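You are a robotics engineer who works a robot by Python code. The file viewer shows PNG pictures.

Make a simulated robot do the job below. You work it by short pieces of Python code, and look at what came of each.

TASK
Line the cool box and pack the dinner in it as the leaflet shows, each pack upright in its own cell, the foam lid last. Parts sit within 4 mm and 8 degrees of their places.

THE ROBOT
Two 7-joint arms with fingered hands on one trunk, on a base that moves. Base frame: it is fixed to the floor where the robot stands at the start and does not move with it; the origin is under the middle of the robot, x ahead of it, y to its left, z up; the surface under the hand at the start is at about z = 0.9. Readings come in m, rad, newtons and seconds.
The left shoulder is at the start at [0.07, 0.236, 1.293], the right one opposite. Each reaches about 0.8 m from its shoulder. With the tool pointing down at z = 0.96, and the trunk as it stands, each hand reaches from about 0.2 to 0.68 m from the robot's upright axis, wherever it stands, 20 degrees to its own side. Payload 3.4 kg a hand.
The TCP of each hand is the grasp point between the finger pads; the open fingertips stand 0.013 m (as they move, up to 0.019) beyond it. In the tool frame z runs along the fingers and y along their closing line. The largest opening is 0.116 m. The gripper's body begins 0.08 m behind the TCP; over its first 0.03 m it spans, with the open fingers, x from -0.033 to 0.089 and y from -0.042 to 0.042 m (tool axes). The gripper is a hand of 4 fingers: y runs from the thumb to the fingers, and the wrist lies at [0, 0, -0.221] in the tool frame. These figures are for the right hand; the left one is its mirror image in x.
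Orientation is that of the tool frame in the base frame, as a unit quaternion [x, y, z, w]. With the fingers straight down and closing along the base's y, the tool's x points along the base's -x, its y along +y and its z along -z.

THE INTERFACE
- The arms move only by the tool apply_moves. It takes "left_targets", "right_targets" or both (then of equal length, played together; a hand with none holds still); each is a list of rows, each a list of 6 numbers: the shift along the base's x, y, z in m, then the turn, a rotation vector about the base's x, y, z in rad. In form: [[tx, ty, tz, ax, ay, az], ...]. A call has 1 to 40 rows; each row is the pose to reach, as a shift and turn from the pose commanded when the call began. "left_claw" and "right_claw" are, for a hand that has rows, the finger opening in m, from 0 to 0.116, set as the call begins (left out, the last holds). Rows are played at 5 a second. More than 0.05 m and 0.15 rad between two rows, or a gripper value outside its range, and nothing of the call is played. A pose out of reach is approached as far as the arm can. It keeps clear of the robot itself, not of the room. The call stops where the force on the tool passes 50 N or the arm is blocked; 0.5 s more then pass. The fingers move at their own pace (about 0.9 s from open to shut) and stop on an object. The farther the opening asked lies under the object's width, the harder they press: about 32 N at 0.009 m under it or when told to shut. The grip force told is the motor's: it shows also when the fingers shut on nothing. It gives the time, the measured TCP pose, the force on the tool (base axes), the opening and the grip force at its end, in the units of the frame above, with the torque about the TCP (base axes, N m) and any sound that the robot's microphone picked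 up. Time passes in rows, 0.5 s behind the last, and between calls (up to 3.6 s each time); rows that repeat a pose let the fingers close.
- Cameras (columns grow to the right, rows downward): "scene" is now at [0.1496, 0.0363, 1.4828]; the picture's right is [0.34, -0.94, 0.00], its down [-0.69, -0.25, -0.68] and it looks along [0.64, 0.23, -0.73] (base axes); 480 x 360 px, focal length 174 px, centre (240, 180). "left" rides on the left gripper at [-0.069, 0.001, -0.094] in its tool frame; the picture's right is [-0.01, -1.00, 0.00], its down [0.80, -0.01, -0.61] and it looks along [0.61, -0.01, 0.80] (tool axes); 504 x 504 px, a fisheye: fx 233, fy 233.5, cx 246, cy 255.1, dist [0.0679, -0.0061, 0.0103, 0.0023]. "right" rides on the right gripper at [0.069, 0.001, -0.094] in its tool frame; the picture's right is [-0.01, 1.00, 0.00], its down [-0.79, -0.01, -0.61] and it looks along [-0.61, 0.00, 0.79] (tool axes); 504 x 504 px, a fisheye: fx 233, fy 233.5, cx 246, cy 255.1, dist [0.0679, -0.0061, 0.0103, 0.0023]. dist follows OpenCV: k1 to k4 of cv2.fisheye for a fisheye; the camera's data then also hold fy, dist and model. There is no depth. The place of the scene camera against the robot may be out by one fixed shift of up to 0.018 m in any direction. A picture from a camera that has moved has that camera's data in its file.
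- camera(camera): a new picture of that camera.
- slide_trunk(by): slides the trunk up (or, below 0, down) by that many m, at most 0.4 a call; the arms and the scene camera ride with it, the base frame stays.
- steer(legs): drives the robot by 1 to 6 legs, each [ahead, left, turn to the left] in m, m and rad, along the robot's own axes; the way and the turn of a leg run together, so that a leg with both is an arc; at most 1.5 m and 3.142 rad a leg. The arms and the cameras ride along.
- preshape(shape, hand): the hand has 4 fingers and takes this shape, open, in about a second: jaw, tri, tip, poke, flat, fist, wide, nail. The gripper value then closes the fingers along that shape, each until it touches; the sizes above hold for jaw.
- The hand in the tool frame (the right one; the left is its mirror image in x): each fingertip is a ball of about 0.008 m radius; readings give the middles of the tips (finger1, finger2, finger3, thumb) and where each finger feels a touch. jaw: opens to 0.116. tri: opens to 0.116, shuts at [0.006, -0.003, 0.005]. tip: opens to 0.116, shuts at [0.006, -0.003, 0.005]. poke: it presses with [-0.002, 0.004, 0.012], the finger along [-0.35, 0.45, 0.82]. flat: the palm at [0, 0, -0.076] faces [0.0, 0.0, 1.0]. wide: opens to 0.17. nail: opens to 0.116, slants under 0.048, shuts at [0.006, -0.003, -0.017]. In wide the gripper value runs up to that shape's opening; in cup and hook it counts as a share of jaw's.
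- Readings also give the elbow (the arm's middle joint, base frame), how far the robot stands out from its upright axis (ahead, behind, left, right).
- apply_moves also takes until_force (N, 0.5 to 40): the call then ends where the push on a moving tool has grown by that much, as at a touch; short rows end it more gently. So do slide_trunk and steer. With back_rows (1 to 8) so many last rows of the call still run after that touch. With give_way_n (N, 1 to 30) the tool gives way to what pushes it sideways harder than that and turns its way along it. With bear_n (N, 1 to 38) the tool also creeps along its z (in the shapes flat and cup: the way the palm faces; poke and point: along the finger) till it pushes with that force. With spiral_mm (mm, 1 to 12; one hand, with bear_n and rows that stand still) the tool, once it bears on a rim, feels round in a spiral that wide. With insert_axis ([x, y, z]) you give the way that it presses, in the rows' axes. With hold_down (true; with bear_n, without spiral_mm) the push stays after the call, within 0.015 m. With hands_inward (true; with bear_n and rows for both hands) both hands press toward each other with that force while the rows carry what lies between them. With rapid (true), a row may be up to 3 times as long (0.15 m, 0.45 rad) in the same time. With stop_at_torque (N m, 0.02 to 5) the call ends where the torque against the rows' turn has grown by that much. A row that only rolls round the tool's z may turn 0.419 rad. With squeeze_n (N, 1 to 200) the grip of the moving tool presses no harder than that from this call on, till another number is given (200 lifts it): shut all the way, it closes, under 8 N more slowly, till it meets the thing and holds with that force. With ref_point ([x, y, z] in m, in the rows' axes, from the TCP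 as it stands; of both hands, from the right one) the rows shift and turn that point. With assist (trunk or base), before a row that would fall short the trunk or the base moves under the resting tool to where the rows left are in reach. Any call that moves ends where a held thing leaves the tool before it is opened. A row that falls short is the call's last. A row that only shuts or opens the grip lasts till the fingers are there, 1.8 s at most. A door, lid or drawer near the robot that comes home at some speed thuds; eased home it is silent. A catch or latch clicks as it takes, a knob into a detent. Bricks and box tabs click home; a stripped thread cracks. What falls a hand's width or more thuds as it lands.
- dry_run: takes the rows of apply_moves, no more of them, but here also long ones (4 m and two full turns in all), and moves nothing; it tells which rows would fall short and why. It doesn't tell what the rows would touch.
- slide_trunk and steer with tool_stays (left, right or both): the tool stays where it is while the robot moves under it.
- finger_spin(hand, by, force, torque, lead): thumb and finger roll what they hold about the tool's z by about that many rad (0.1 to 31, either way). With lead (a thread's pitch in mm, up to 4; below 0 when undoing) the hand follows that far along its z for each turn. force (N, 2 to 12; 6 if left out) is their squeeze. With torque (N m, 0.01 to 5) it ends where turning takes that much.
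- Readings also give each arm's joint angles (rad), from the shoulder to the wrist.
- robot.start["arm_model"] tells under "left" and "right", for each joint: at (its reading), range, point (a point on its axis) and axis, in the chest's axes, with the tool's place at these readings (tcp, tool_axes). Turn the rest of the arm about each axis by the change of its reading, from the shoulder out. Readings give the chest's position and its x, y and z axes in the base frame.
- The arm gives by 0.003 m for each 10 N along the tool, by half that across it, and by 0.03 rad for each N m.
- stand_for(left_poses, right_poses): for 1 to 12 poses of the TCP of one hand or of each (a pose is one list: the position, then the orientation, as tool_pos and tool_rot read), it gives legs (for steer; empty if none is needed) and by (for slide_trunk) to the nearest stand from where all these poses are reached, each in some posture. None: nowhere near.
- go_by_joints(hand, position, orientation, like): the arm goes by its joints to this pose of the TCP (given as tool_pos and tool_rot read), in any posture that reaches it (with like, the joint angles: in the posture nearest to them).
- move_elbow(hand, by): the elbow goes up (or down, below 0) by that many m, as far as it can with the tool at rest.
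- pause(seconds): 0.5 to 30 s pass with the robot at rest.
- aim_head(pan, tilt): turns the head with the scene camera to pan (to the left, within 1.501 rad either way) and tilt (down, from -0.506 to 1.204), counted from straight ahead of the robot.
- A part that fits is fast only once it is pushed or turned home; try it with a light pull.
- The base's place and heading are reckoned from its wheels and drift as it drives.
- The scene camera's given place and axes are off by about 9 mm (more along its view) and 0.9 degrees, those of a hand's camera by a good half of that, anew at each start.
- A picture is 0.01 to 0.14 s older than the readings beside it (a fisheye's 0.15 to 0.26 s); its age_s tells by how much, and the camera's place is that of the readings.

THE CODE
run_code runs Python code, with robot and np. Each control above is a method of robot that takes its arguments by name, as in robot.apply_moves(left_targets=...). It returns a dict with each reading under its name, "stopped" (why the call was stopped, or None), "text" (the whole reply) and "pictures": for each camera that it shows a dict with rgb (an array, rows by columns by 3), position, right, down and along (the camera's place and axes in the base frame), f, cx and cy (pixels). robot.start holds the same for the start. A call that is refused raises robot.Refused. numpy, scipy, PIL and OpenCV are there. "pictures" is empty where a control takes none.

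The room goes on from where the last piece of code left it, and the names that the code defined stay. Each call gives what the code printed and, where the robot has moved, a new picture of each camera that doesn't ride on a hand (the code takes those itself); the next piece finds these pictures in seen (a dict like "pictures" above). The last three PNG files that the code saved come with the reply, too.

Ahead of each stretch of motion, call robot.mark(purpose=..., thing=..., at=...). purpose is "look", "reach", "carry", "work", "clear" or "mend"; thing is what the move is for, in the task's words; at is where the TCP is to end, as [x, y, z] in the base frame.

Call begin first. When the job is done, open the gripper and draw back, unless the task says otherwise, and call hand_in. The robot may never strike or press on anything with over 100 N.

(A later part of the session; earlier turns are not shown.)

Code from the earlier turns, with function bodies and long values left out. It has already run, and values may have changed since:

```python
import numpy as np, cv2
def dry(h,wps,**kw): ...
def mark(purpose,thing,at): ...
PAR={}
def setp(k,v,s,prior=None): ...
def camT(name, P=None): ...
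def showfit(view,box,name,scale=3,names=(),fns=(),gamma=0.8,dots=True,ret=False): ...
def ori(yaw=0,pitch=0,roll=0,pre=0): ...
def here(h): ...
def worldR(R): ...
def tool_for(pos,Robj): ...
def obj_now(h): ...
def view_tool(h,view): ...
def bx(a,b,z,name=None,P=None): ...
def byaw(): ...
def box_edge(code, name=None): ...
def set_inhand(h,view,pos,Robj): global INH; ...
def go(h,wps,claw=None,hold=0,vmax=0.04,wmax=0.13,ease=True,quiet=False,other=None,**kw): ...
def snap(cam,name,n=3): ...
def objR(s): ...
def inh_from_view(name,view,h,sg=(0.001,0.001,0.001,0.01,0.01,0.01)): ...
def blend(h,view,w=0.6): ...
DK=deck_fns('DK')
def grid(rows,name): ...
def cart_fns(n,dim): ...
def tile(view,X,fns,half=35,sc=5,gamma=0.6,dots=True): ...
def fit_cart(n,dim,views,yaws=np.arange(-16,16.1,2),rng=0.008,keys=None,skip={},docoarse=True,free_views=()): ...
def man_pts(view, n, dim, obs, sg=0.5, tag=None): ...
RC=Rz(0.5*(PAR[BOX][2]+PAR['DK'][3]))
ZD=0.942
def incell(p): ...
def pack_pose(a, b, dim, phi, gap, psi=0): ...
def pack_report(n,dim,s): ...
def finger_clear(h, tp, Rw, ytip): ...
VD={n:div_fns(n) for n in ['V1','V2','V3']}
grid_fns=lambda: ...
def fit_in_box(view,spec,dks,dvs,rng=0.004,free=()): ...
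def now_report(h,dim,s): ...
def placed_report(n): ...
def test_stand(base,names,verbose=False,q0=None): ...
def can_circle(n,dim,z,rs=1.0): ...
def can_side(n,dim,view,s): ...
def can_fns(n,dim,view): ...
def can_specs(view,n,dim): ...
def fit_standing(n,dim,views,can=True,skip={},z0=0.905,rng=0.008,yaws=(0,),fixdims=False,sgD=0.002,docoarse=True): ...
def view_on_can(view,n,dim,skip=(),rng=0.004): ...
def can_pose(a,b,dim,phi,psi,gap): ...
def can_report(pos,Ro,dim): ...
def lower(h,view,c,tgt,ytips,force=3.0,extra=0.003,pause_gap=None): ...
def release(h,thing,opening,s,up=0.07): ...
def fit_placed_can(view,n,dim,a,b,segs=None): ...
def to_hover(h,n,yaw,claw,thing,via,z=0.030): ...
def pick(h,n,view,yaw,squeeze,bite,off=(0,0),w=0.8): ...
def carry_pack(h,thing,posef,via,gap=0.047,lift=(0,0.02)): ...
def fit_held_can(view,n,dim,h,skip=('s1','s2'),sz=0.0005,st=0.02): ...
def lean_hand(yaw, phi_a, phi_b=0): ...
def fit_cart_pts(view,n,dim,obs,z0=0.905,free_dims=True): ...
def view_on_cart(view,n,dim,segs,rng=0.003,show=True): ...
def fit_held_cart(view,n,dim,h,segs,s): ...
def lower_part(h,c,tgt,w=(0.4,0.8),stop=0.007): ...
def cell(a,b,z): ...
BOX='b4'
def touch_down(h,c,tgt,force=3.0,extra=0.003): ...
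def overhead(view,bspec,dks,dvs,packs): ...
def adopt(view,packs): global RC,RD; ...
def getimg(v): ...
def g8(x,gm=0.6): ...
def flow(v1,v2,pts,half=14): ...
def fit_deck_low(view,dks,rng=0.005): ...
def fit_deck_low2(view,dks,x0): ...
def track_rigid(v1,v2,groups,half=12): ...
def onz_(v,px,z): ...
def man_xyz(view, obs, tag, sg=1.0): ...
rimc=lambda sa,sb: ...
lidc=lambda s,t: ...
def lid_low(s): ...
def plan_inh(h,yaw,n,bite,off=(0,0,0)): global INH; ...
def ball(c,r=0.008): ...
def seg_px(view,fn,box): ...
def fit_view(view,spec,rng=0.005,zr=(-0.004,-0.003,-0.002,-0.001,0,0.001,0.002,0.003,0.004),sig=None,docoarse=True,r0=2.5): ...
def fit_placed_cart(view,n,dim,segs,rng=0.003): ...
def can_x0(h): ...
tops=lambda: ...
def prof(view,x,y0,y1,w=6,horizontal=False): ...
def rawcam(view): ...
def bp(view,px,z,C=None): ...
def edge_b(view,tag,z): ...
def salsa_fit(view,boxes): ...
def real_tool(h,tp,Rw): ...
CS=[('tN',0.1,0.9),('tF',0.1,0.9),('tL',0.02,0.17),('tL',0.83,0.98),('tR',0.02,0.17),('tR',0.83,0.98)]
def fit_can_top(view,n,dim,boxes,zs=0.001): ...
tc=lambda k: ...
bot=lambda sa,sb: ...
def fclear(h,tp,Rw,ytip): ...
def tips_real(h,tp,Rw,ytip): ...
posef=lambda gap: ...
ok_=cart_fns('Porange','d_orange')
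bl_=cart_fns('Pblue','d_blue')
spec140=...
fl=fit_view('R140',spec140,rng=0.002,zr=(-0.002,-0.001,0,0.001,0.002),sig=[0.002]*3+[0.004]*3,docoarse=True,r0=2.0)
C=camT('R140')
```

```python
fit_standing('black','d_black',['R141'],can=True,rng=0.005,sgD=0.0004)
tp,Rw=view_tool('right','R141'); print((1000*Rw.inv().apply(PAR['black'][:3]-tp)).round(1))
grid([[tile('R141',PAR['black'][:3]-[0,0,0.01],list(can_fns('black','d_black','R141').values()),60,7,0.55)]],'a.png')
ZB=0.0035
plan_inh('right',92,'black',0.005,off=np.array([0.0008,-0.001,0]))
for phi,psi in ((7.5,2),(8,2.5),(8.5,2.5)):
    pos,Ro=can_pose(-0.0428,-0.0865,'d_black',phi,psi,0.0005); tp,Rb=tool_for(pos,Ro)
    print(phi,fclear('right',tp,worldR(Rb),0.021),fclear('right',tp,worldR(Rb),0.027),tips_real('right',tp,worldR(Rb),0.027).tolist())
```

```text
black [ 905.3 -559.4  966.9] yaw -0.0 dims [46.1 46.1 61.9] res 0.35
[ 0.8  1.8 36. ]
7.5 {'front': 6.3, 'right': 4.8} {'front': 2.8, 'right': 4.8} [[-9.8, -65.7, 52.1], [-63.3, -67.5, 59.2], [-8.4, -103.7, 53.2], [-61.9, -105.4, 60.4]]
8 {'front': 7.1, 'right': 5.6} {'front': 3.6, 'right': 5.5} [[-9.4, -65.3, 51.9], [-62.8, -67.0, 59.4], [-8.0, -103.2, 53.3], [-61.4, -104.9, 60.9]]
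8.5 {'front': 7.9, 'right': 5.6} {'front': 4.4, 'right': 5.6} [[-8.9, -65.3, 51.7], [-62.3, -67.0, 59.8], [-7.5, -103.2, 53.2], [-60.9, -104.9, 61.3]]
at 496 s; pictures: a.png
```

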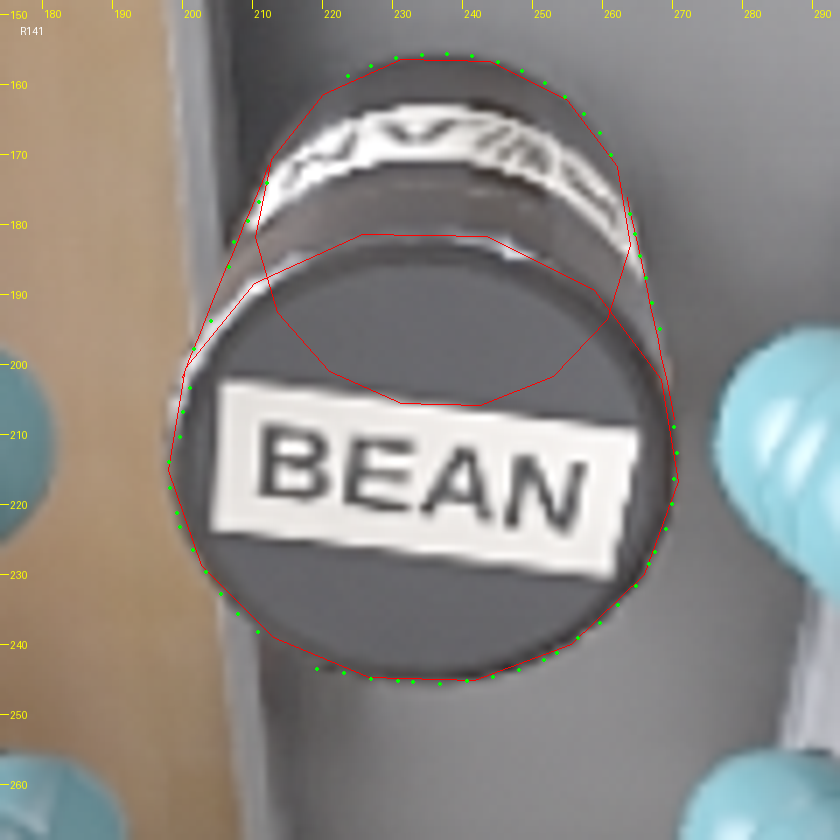

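```python
blend('right','R141',0.6)
Rg=ori(92); g=np.r_[PAR['black'][:2]+[0.0008,-0.0010],PAR['black'][2]-0.0055+0.005]
mark('reach','bean can',g)
r=go('right',[(g+[0,0,0.020],Rg,0.006),(g,Rg,0.005)],hold=1)
snap('right','R142')
view_on_can('R142','black','d_black')
```

```text
right err mm [-1.4  1.4 -0.5] deg [ 0.31  0.36 -0.2 ]
t 497.6 stopped: no
right T [ 0.9047 -0.5591  0.9659] F [0.3 0.2 0.9] M [0.02 0.   0.02] open 0.0464 grip 0.0 q [ 1.11  1.43 -1.29  0.92 -1.51  1.39  0.19]
R142 tool [ 0.9053 -0.5588  0.9656] vs cmd mm [-0.9  1.6 -0.7] deg [ 0.04  0.19 -0.03]
n 73 median|r| 0.42 rms 1.18
tool [ 0.9056 -0.5594  0.9663] cmd [ 0.9061 -0.5604  0.9664] in tool [-0.   0.3 -0.6]
at 498 s; pictures: scene, a.png
```

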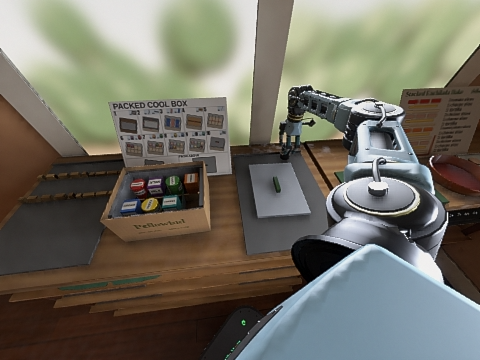

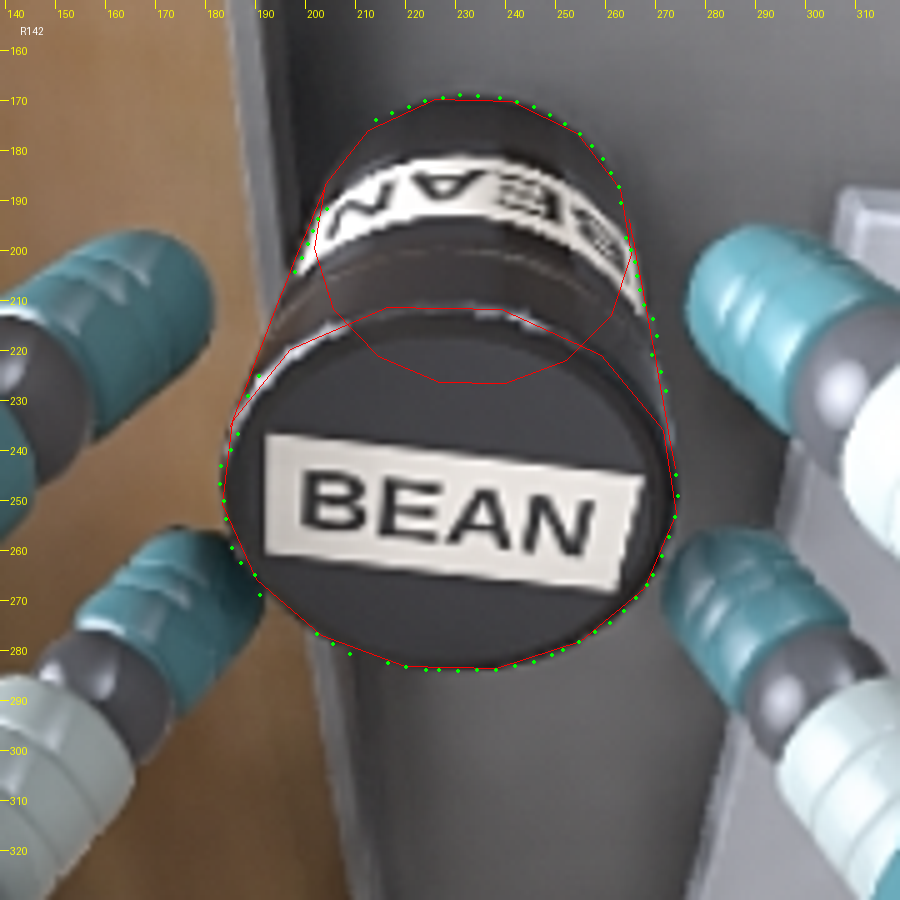

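```python
p,R=here('right'); g=p+[0.0004,-0.0012,0]
go('right',[(g,R)],quiet=True)
snap('right','R143'); PAR['v_R143']=PAR['v_R142'].copy()
view_on_can('R143','black','d_black',rng=0.002)
tp,Rw=view_tool('right','R143'); xx=1000*Rw.inv().apply(PAR['black'][:3]-tp)
if abs(xx[0]+1)<0.9:
    r=go('right',[(g,R)],claw=0.0,hold=6,squeeze_n=14); print([l for l in r['text'].split('\n') if 'right_touch' in l or 'right_fingertips' in l], can_x0('right'))
    snap('right','R144'); PAR['v_R144']=PAR['v_R143'].copy()
    view_on_can('R144','black','d_black',skip=('s1','s2'),rng=0.002)
```

```text
R143 tool [ 0.9068 -0.5607  0.9655] vs cmd mm [ 0.3  0.9 -0.9] deg [ 0.15  0.15 -0.08]
n 69 median|r| 0.48 rms 1.1
tool [ 0.9061 -0.5606  0.9652] cmd [ 0.9065 -0.5616  0.9664] in tool [-1.2  0.8 -1.6]
right err mm [-0.1  0.5 -1.3] deg [ 0.28  0.2  -0.2 ]
t 500.4 stopped: no
right T [ 0.9064 -0.5612  0.9651] F [-0.6  0.9  0.3] M [-0.01  0.04  0.  ] open 0.0276 grip 9.4 q [ 1.11  1.43 -1.29  0.91 -1.51  1.39  0.19]
['right_fingertips: [[0.019, 0.0199, 0.0036], [-0.0189, 0.022, 0.0055], [-0.0185, -0.022, 0.0046], [0.0188, -0.019, 0.0041]]', 'right_touch: [[0.0149, 0.0156, 0.0039], [-0.0144, 0.0182, 0.0054], [-0.0153, -0.0192, 0.0041], [0.0155, -0.0149, 0.0039]]'] -1.4
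R144 tool [ 0.9068 -0.5611  0.9652] vs cmd mm [ 0.3  0.5 -1.2] deg [ 0.15  0.16 -0.1 ]
n 54 median|r| 0.36 rms 0.65
tool [ 0.9059 -0.5607  0.9641] cmd [ 0.9065 -0.5616  0.9664] in tool [-1.3  0.6 -2.7]
at 500 s; pictures: scene, a.png
```

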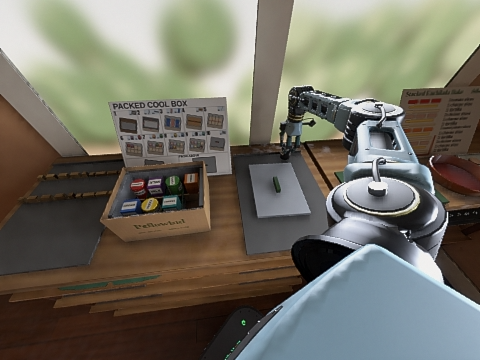

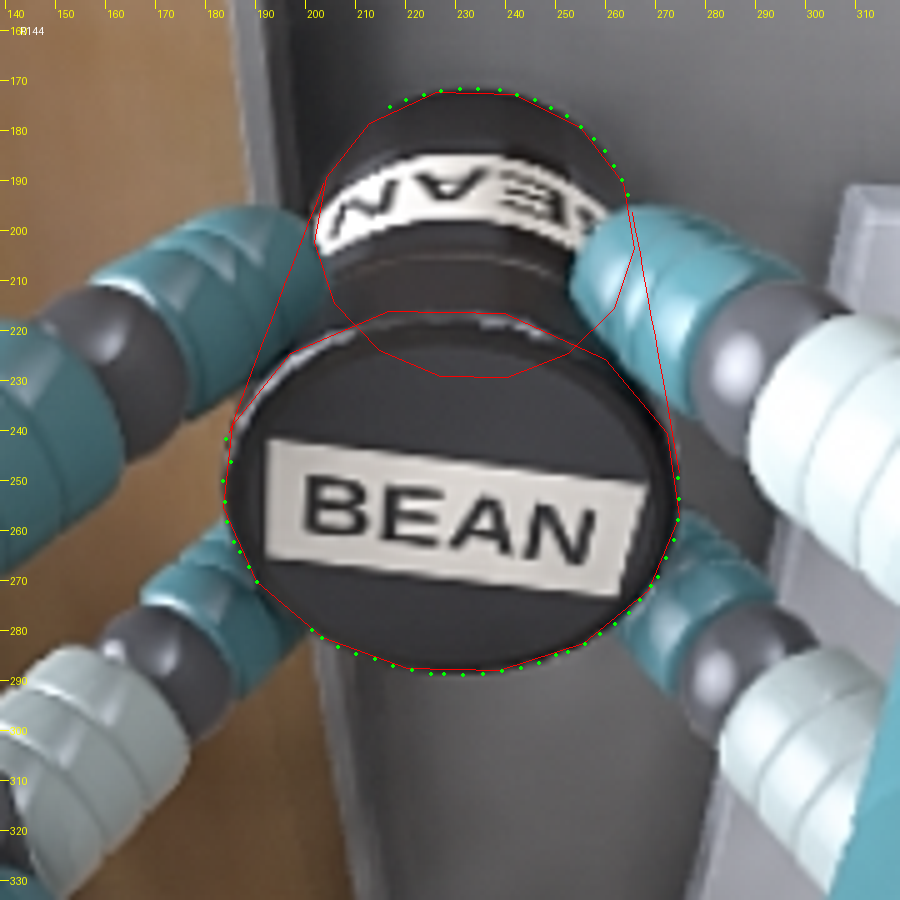

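```python
set_inhand('right','R144',PAR['black'][:3],objR(PAR['black']))
tgt=(-0.0428,-0.0864)
posef=lambda gap: can_pose(tgt[0],tgt[1],'d_black',8.0,2.5,gap)
pq,Rq=obj_now('right'); pf,Rf=posef(0.049)
wp=[(pq+[0,0,0.03],Rq,0.012),(pq+[-0.025,0.02,0.10],Rq,0.035),(np.array([0.74,-0.35,1.116]),Rf,0.045),(np.r_[pf[:2]+[0.005,-0.02],1.118],Rf,0.04),(np.r_[pf[:2],1.095],Rf,0.02),(pf+[0,0,0.012],Rf,0.018),(pf,Rf,0.008)]
wp=[tool_for(pos,Ro)+(vm,) for pos,Ro,vm in wp]
d=dry('right',wp+[tool_for(*posef(-0.002))]); assert 'every row is in reach' in d['text']
mark('carry','bean can',tool_for(*posef(0))[0])
r=go('right',wp,hold=1,squeeze_n=10); print([l for l in r['text'].split('\n') if 'right_touch' in l or 'right_fingertips' in l], can_x0('right'))
snap('right','R145'); PAR['v_R145']=PAR['v_R137'].copy()*0.7
inh_from_view('black','R145','right')
showfit('R145',(0,0,460,400),'a.png',scale=3.1,fns=grid_fns()+[box_edge(s+'o') for s in 'NFLR']+tops()+list(can_fns('black','d_black','R145').values()),gamma=0.6,dots=False)
```

```text
tool [ 0.9059 -0.5607  0.9641] in hand [-1.3  0.6 -2.7]
22 rows: every row is in reach
right fingertips at the last pose, as now bent (base frame): [[0.622, 0.048, 1.003], [0.603, 0.08, 1.001], [0.642, 0.1, 0.996], [0.656, 0.065, 0.997]]
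right err mm [-0.8  0.5  2.1] deg [-0.15 -0.2  -0.  ]
t 505.8 stopped: no
right T [ 0.6344 -0.1631  1.0548] F [-0.3  0.6 -2. ] M [ 0.    0.   -0.01] open 0.0276 grip 9.9 q [ 1.4   0.88 -1.33  1.77 -1.52  1.74  1.56]
['right_fingertips: [[0.019, 0.0199, 0.0036], [-0.0184, 0.0218, 0.0047], [-0.0185, -0.022, 0.0046], [0.0188, -0.019, 0.0041]]', 'right_touch: [[0.0148, 0.0156, 0.0042], [-0.0149, 0.0181, 0.0043], [-0.0145, -0.0195, 0.0037], [0.0155, -0.015, 0.0044]]'] -1.3
R145 tool [ 0.635  -0.1633  1.0547] vs cmd mm [-0.2  0.3  2. ] deg [-0.26 -0.25 -0.07]
at 506 s; pictures: scene, a.png
```

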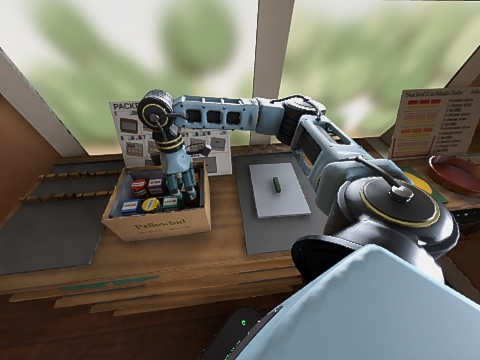

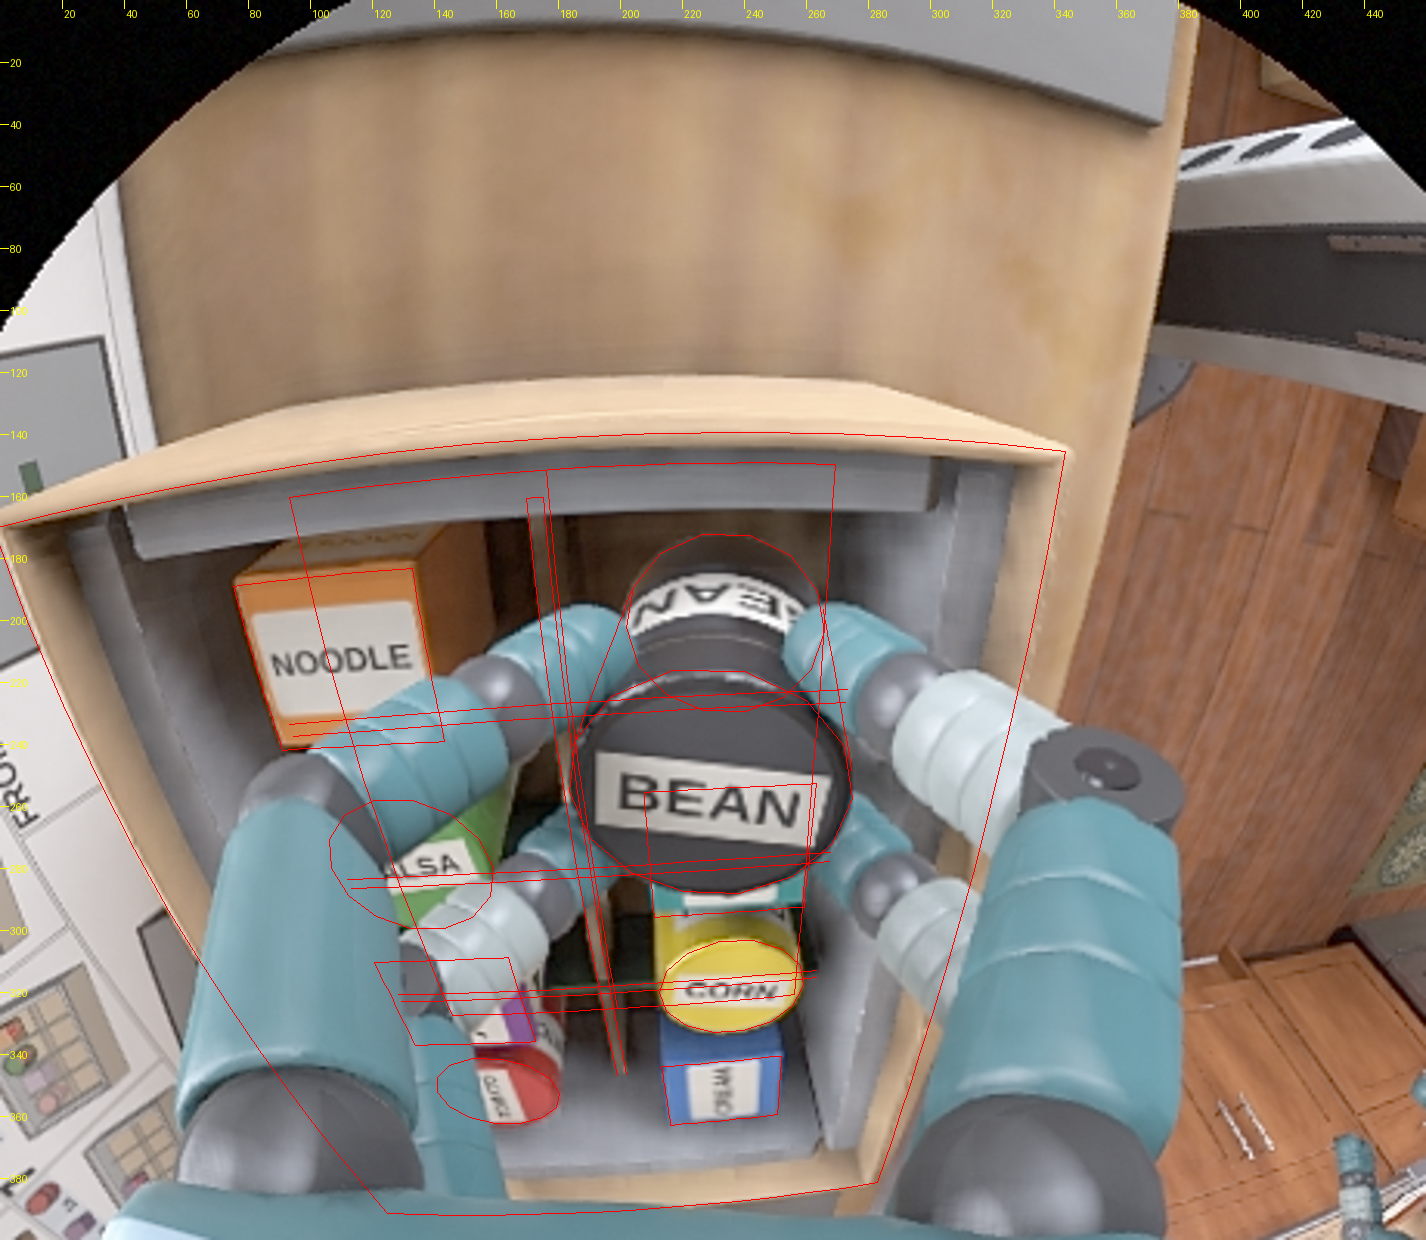

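```python
foamR=lambda P,t: bx(-0.078+0.156*np.asarray(t),-0.11695+0*np.asarray(t),1.0205,BOX,P)
tl_=cart_fns('Pteal','d_teal')
spec145=[('Fo',box_edge('Fo'),(3,180,62,305)),('foamR',foamR,(150,155,295,175)),('foamR',foamR,(55,160,80,185)),('sF',DK['sF'],(160,168,185,193)),('sN',DK['sN'],(160,168,185,193)),('sF',DK['sF'],(180,295,205,343)),('sN',DK['sN'],(180,295,205,343)),
 ('oF',ok_['tF'],(70,190,95,238)),('oL',ok_['tL'],(92,230,105,245)),('bL',bl_['tL'],(217,352,250,368)),('tL',tl_['tL'],(211,288,220,300)),('tL',tl_['tL'],(251,288,260,300)),('V1L',VD['V1']['tL'],(176,312,212,328))]
fl=fit_view('R145',spec145,rng=0.002,zr=(-0.002,-0.001,0,0.001,0.002),sig=[0.002]*3+[0.004]*3,docoarse=True,r0=2.0)
c=fit_held_can('R145','black','d_black','right',st=0.008)
showfit('R145',(0,110,360,400),'a.png',scale=4,fns=fl+tops()+list(can_fns('black','d_black','R145').values()),gamma=0.6)
```

```text
coarse [ 0. -1. -1.]
n 135 median|r| 0.26 rms 0.62
R145 fv2foamR 6 -0.94 0.1
R145 fv8oL 3 0.55 0.17
v_R145 [ 1.3  3.1  0.4  5.6 -1.4 -5.8] +- [0.5 0.3 0.3 1.6 2.3 1.7]
tool [ 0.6339 -0.1612  1.056 ] cmd [ 0.6352 -0.1636  1.0527]
in tool [-1.7  0.6 -2.6]
will stand at a -42.6 b -84.2, gap 52.4 mm, lean a 6.7 b 3.2 deg
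at 506 s; pictures: a.png
```

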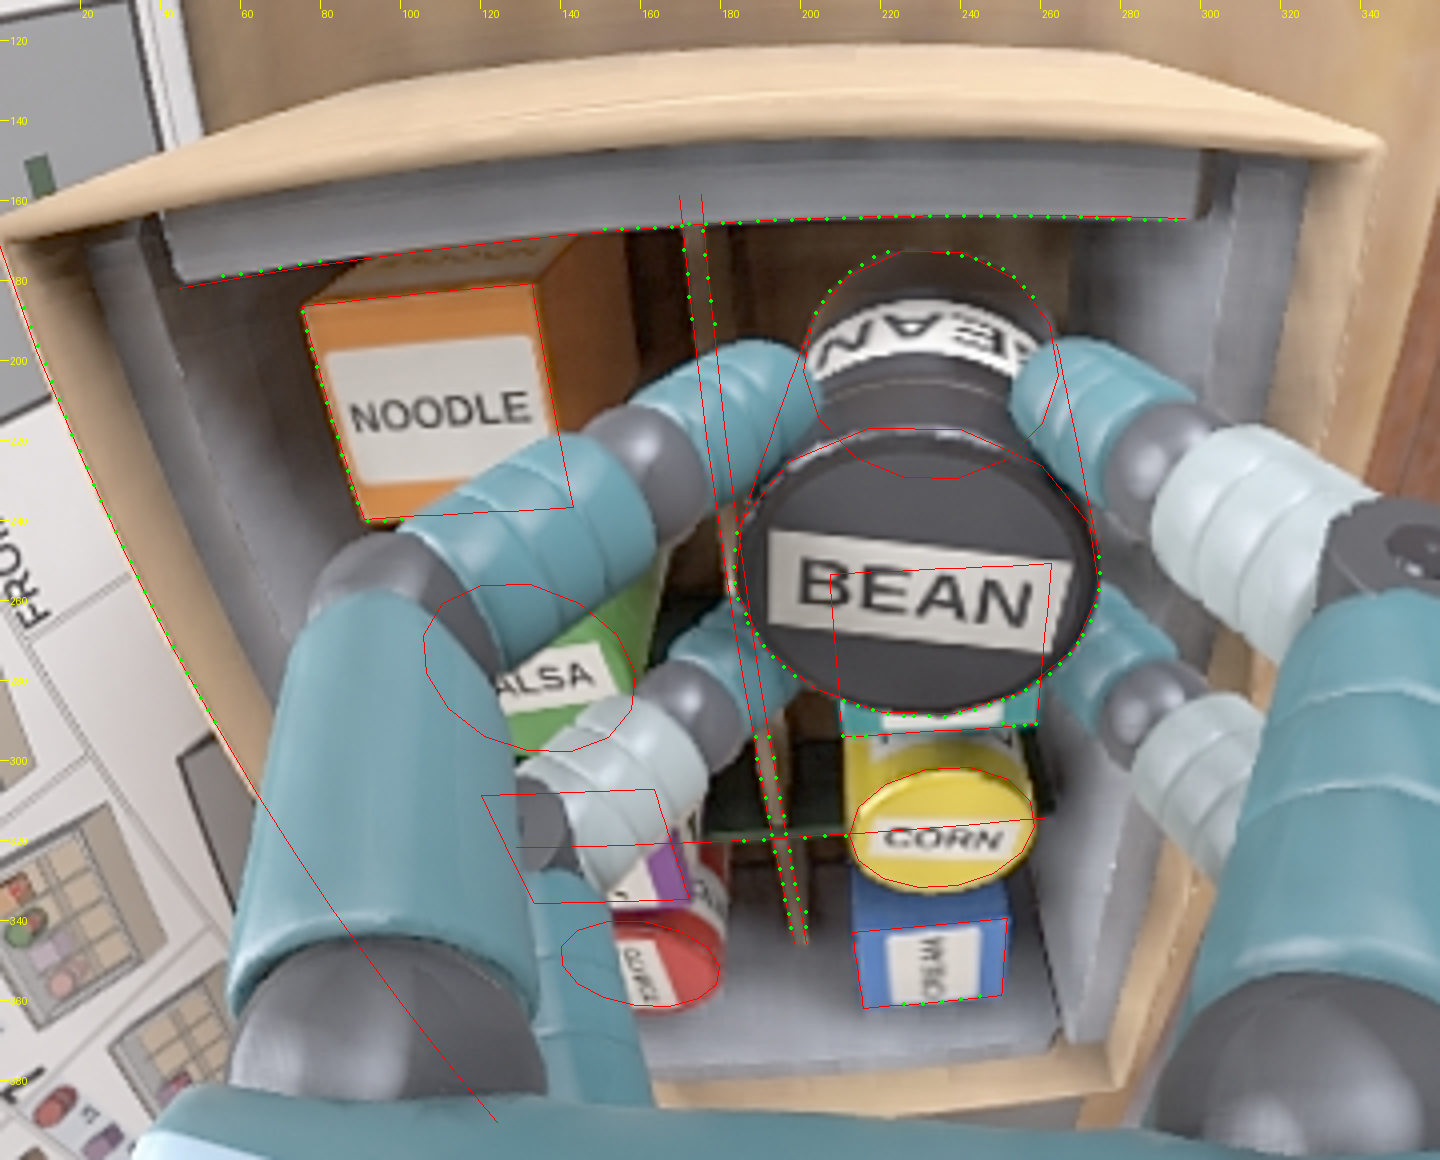

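```python
r=lower_part('right',c,tgt,w=(0.5,1.0),stop=0.009)
snap('right','R146'); PAR['v_R146']=PAR['v_R145'].copy()
inh_from_view('black','R146','right')
showfit('R146',(0,100,440,400),'a.png',scale=3.3,fns=grid_fns()+[box_edge(s+'o') for s in 'NFLR']+[foamR]+tops()+list(can_fns('black','d_black','R146').values()),gamma=0.6,dots=False)
```

```text
right err mm [-1.5 -1.1  1.4] deg [-0.15 -0.2  -0.  ]
t 508.2 stopped: no
right T [ 0.6337 -0.1668  1.0107] F [-0.2 -0.2 -2.2] M [ 0.02  0.01 -0.02] open 0.0275 grip 9.6 q [ 1.35  0.9  -1.4   1.78 -1.57  1.64  1.54]
R146 tool [ 0.6349 -0.1668  1.0107] vs cmd mm [-0.4 -1.   1.4] deg [-0.25 -0.24 -0.1 ]
at 508 s; pictures: scene, a.png
```

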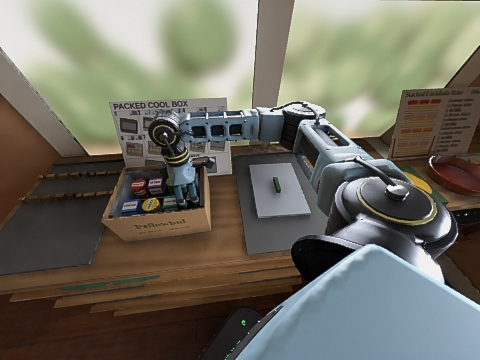

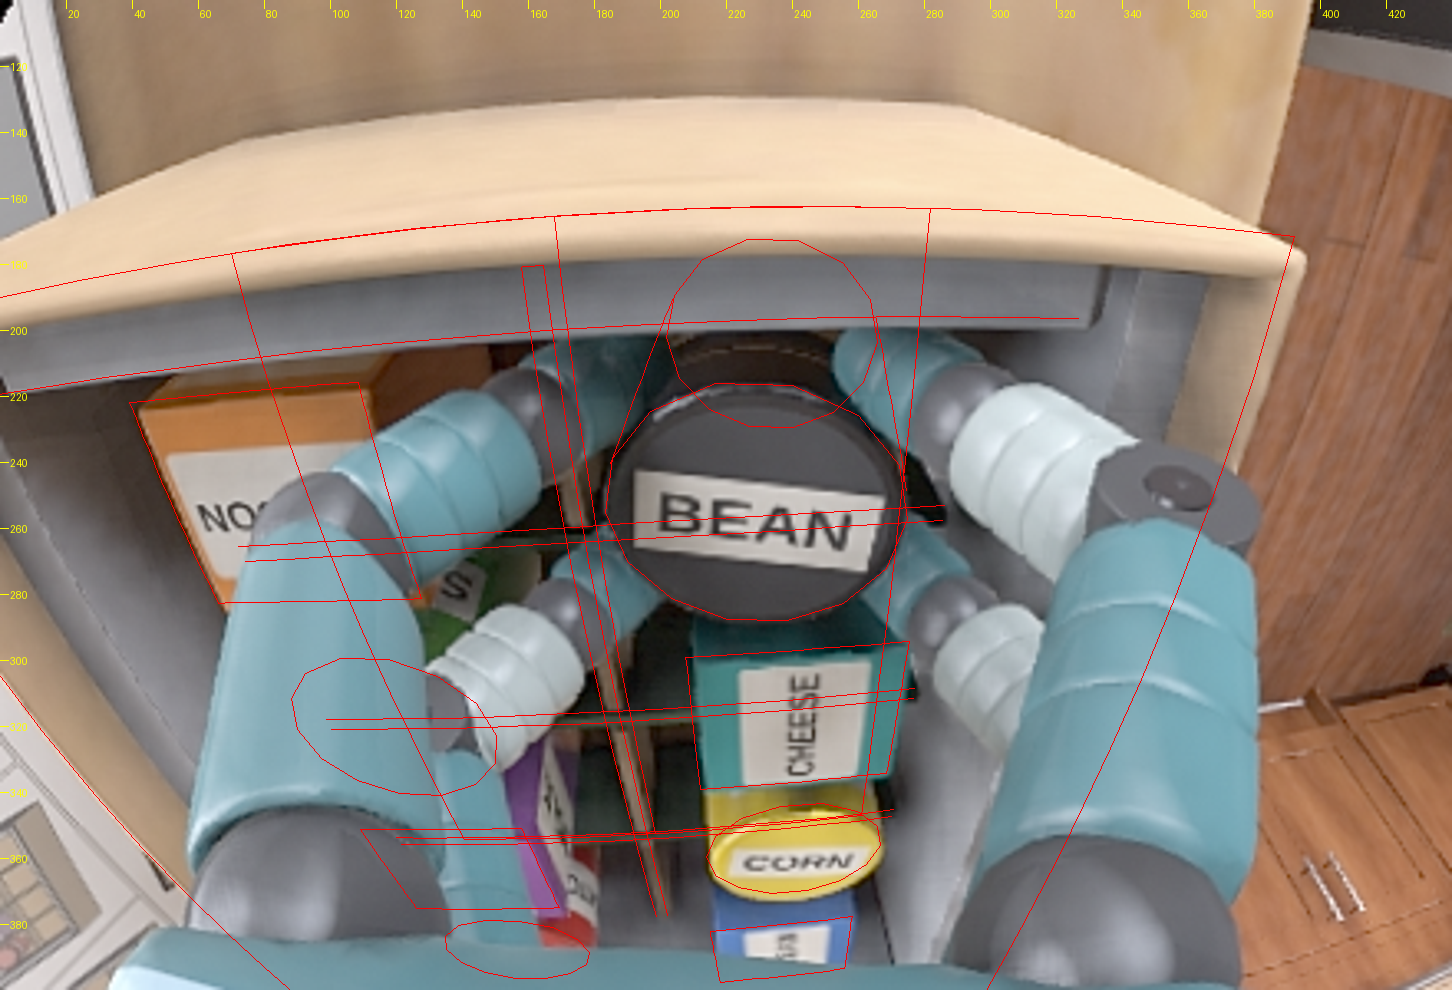

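```python
spec146=[('Fo',box_edge('Fo'),(3,300,55,375)),('foamR',foamR,(265,190,322,205)),('foamR',foamR,(8,195,150,225)),('sF',DK['sF'],(175,305,205,375)),('sN',DK['sN'],(175,305,205,375)),
 ('oF',ok_['tF'],(38,226,70,280)),('tL',tl_['tL'],(214,330,224,345)),('tL',tl_['tL'],(260,328,270,345)),('tF',tl_['tF'],(205,302,216,336)),('tN',tl_['tN'],(262,298,280,332)),('V1L',VD['V1']['tL'],(172,346,212,360)),('V2L',VD['V2']['tL'],(172,312,210,325))]
fl=fit_view('R146',spec146,rng=0.003,zr=(-0.002,-0.001,0,0.001,0.002),sig=[0.002]*3+[0.004]*3,docoarse=True,r0=2.0)
inh_from_view('black','R146','right'); c=can_report(PAR['black'][:3],objR(PAR['black']),'d_black')
tp,Rw=view_tool('right','R146'); d=RC.apply([tgt[0]-c[0],tgt[1]-c[1],-c[2]]); print(fclear('right',tp+d,Rw,0.021),fclear('right',tp+d,Rw,0.027))
showfit('R146',(0,160,420,400),'a.png',scale=3.5,fns=fl+tops(),gamma=0.6)
```

```text
coarse [-1.  1.  0.]
n 147 median|r| 0.3 rms 0.52
R146 fv9tN 7 -0.61 0.16
v_R146 [-0.2  2.   0.1  4.8 -0.4 -9.4] +- [0.3 0.2 0.2 1.3 1.8 1.2]
tool [ 0.6351 -0.1655  1.0115] cmd [ 0.6352 -0.1658  1.0093]
will stand at a -42.4 b -88.8, gap 7.9 mm, lean a 7.4 b 3.0 deg
{'front': 4.3, 'right': 5.5} {'front': 1.1, 'right': 5.3}
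at 508 s; pictures: a.png
```

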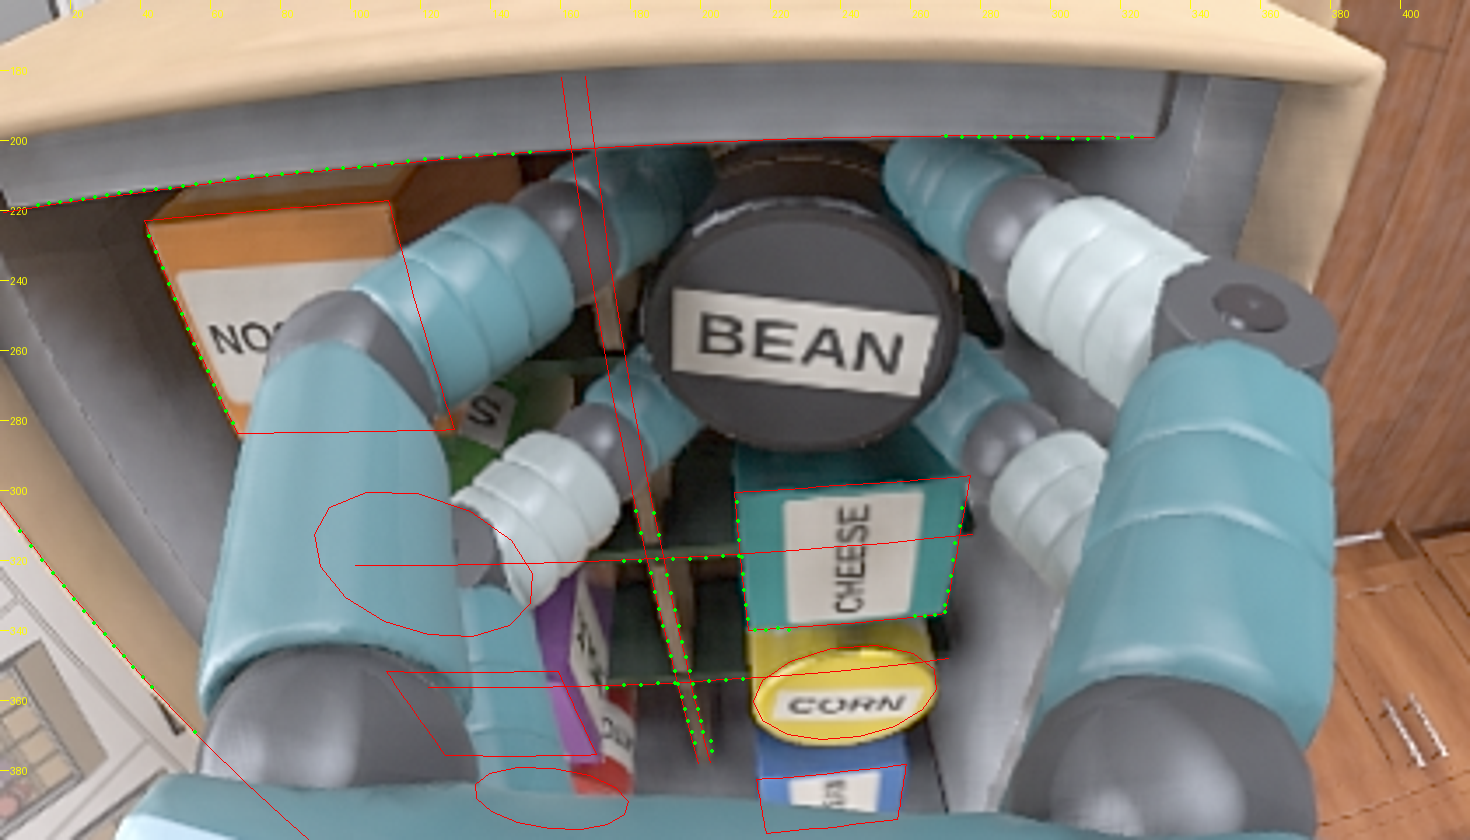

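```python
r=touch_down('right',c,(c[0],c[1]+0.0012))
snap('right','R147'); PAR['v_R147']=PAR['v_R146'].copy()
spec147=[(n,f,(b[0]-6,b[1],b[2]+6,b[3]+10)) if n not in('tL','foamR','V1L','V2L') else (n,f,(b[0],b[1],b[2],b[3]+14)) for n,f,b in spec146]
fl=fit_view('R147',spec147,rng=0.002,zr=(-0.001,0,0.001),sig=[0.002]*3+[0.004]*3,docoarse=True,r0=2.0)
inh_from_view('black','R147','right'); c=can_report(PAR['black'][:3],objR(PAR['black']),'d_black')
tp,Rw=view_tool('right','R147'); print(fclear('right',tp,Rw,0.027),[l for l in r['text'].split('\n') if 'right_touch' in l])
showfit('R147',(0,160,420,400),'a.png',scale=3.2,fns=fl+list(can_fns('black','d_black','R147').values()),gamma=0.6)
```

```text
right err mm [-0.5 -1.5  6.9] deg [-0.15 -0.2  -0.  ]
t 510.3 stopped: stopped in row 8 (right hand): the force on the tool changed by as much as 
right T [ 0.6347 -0.166   1.0053] F [-0.2 -0.4  0.5] M [0.02 0.01 0.  ] open 0.0275 grip 10.3 q [ 1.34  0.89 -1.41  1.77 -1.58  1.63  1.53]
went down [ 0.1 -1.2  4. ] of 7.9
R147 tool [ 0.6359 -0.1656  1.0054] vs cmd mm [ 0.7 -1.1  0.1] deg [-0.16 -0.37 -0.06]
coarse [ 1. -1.  1.]
n 152 median|r| 0.32 rms 0.51
R147 fv9tN 9 -0.67 0.34
v_R147 [ 0.3  2.3  1.8  5.2  0.2 -8.5] +- [0.3 0.2 0.2 1.3 1.8 1.2]
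tool [ 0.6353 -0.1632  1.0049] cmd [ 0.6352 -0.1646  1.0053]
will stand at a -42.0 b -86.5, gap 1.4 mm, lean a 7.3 b 2.9 deg
{'front': 2.2, 'right': 5.3} ['right_touch: [[0.0146, 0.0162, 0.0036], [-0.0147, 0.0181, 0.0041], [-0.014, -0.0187, 0.0038], [0.0151, -0.0151, 0.0043]]']
at 510 s; pictures: scene, a.png
```

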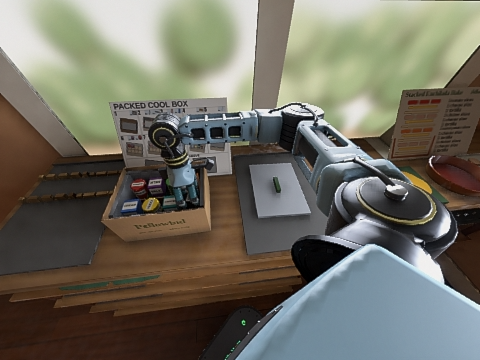

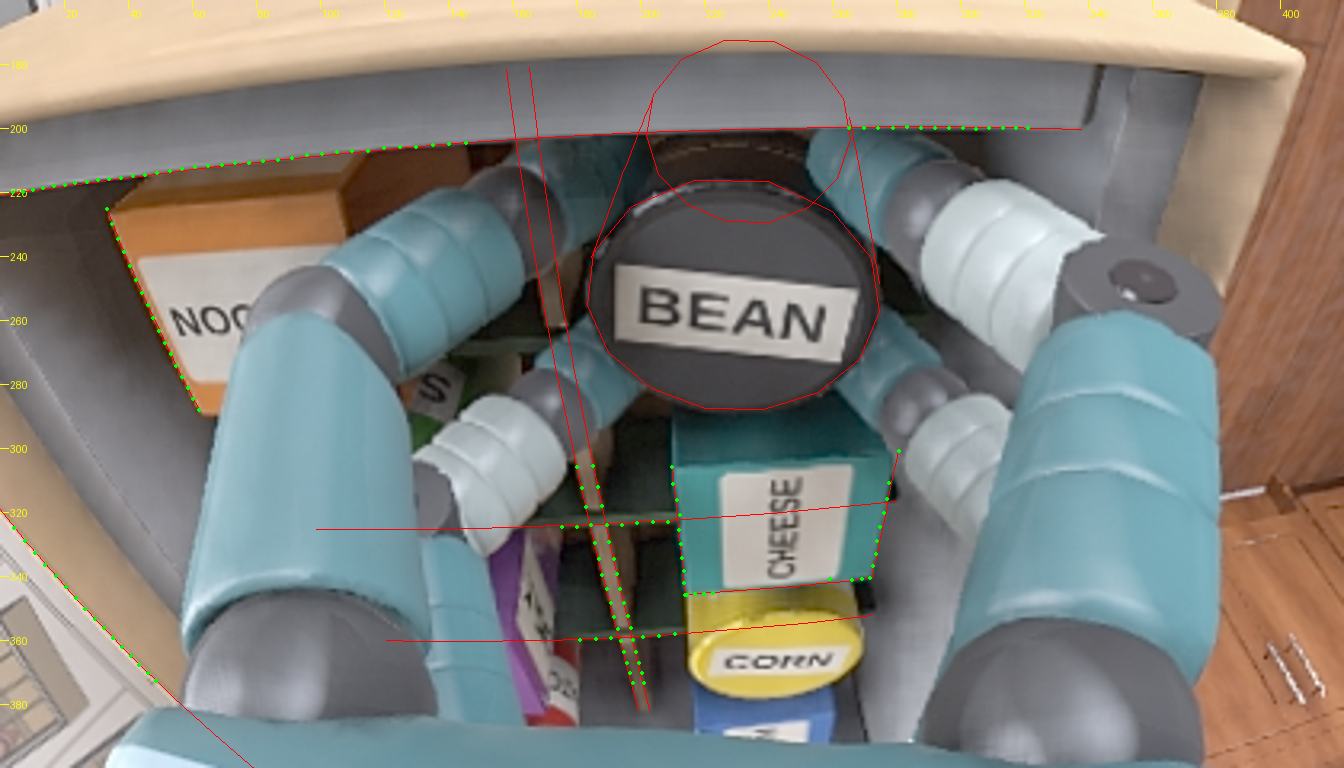

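```python
r=release('right','bean can',0.038,-0.3,up=0.08)
snap('right','R148'); PAR['v_R148']=PAR['v_R145'].copy()*0.7
setp('Pblack',list(cell(-0.0425,-0.0865,ZD+0.001+PAR['d_black'][2]))+[0,0,0],[0.005,0.005,0.0004,1e-4,1e-4,1e-4])
showfit('R148',(0,80,400,400),'a.png',scale=3.6,fns=grid_fns()+[box_edge(s+'o') for s in 'NFLR']+[foamR]+tops(),gamma=0.6,dots=False)
```

```text
right err mm [ 0.2  0.1 -1.8] deg [-0.15 -0.2  -0.  ]
t 513.9 stopped: no
right T [ 0.6354 -0.1645  1.0835] F [0.6 0.6 0.2] M [ 0.02 -0.03 -0.02] open 0.0385 grip 0.0 q [ 1.46  0.88 -1.32  1.76 -1.47  1.79  1.57]
R148 tool [ 0.6364 -0.165   1.0837] vs cmd mm [ 1.2 -0.4 -1.6] deg [-0.19 -0.21 -0.06]
at 514 s; pictures: scene, a.png
```

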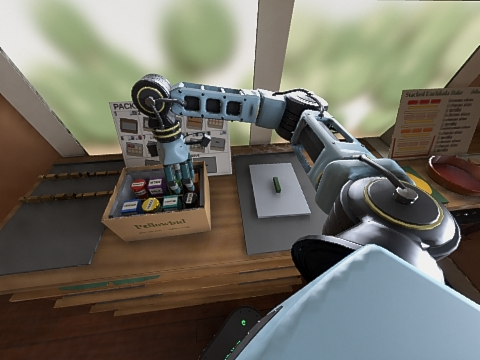

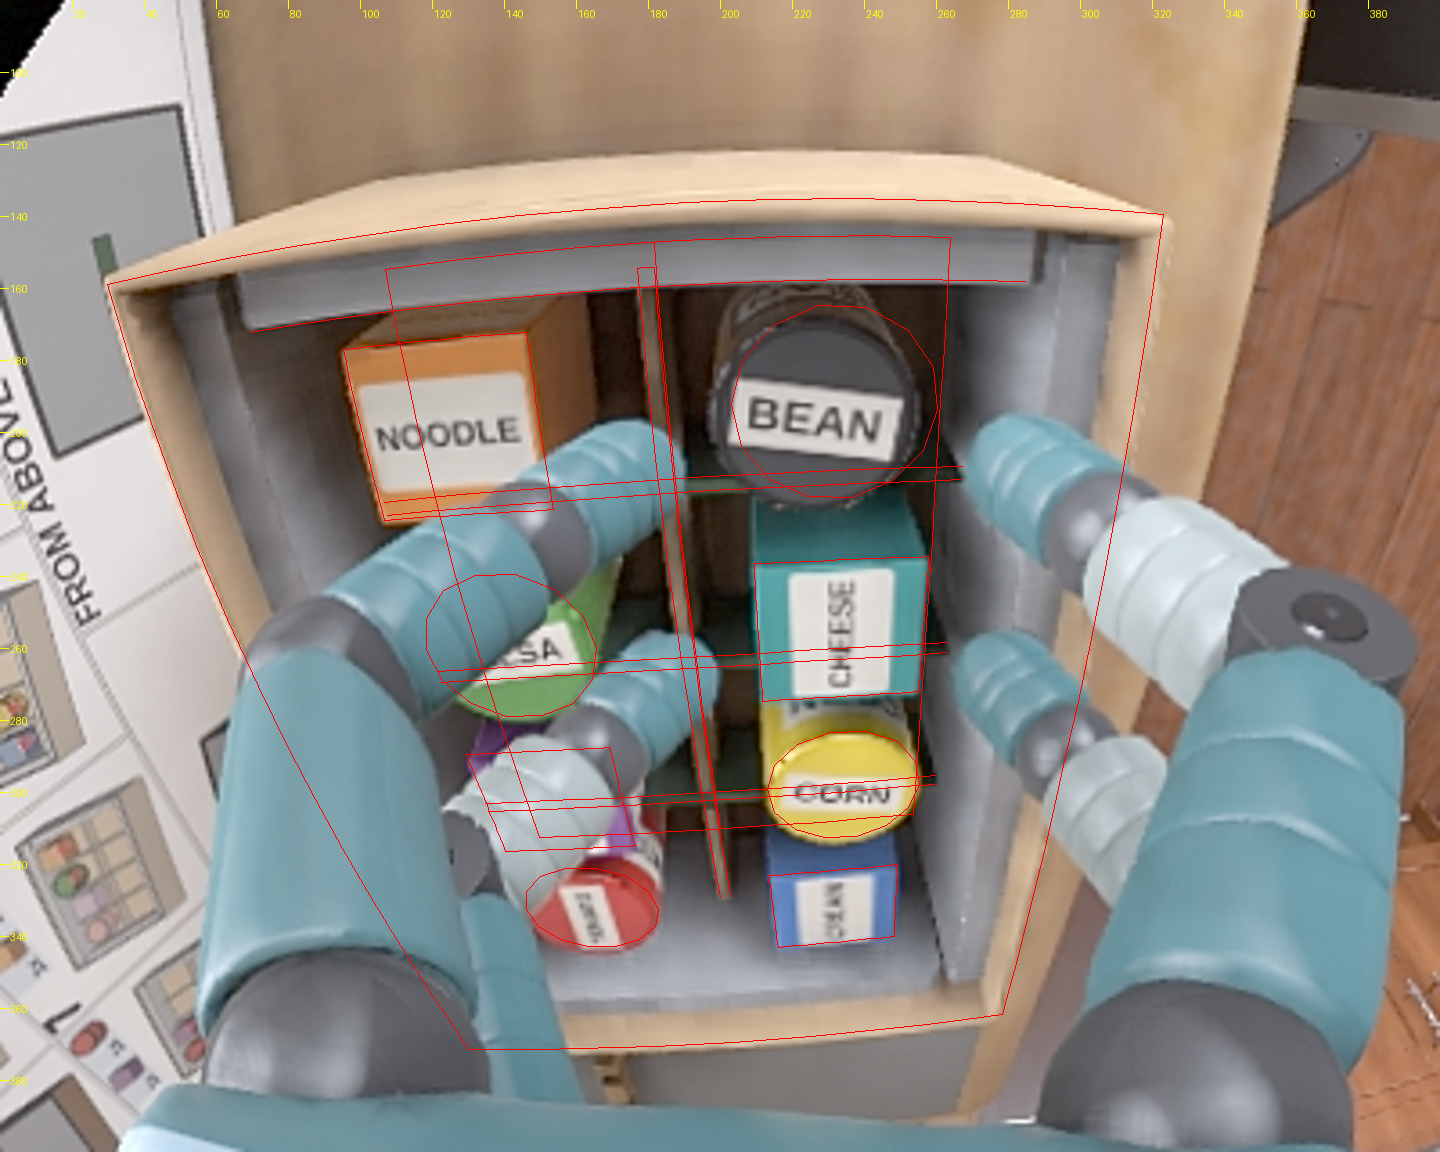

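```python
snap('right','R149'); PAR['v_R149']=PAR['v_R148'].copy()
spec149=[('Fo',box_edge('Fo'),(25,168,70,262)),('foamR',foamR,(72,150,280,175)),('sF',DK['sF'],(170,163,190,195)),('sN',DK['sN'],(170,163,190,195)),('sF',DK['sF'],(175,222,195,253)),('sN',DK['sN'],(175,222,195,253)),('sF',DK['sF'],(185,290,205,327)),('sN',DK['sN'],(185,290,205,327)),
 ('oF',ok_['tF'],(90,180,110,222)),('bL',bl_['tL'],(218,335,246,348)),('tL',tl_['tL'],(212,268,220,280)),('tL',tl_['tL'],(249,268,256,280)),('tF',tl_['tF'],(205,238,215,272)),('tN',tl_['tN'],(250,238,262,270)),('V3L',VD['V3']['tL'],(191,208,202,222))]
fl=fit_view('R149',spec149,rng=0.002,zr=(-0.001,0,0.001),sig=[0.002]*3+[0.004]*3,docoarse=True,r0=2.0)
PAR['Pblack'][:3]+=RC.apply([0.004,0.002,0])
fit_can_top('R149','Pblack','d_black',[(192,185,225,225),(225,185,262,225)],zs=0.0005)
cf=can_fns('Pblack','d_black','R149')
showfit('R149',(170,145,290,245),'a.png',scale=11,fns=fl+list(cf.values()),gamma=0.45)
```

```text
R149 tool [ 0.6364 -0.165   1.0837] vs cmd mm [ 1.2 -0.4 -1.6] deg [-0.19 -0.21 -0.06]
coarse [0.5 0.5 0. ]
n 146 median|r| 0.38 rms 0.49
v_R149 [ 1.7  2.   0.5  5.1 -2.7 -5.9] +- [0.6 0.5 0.3 1.9 2.4 2. ]
tool [ 0.635  -0.1637  1.0843] cmd [ 0.6352 -0.1646  1.0853]
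Pblack cell frame [-35.1 -87.2  62.6] box [ -34.8  -86.2 1004.6] deck [-35.3 -88.1  62.2] yaw -3.4
at 514 s; pictures: a.png
```

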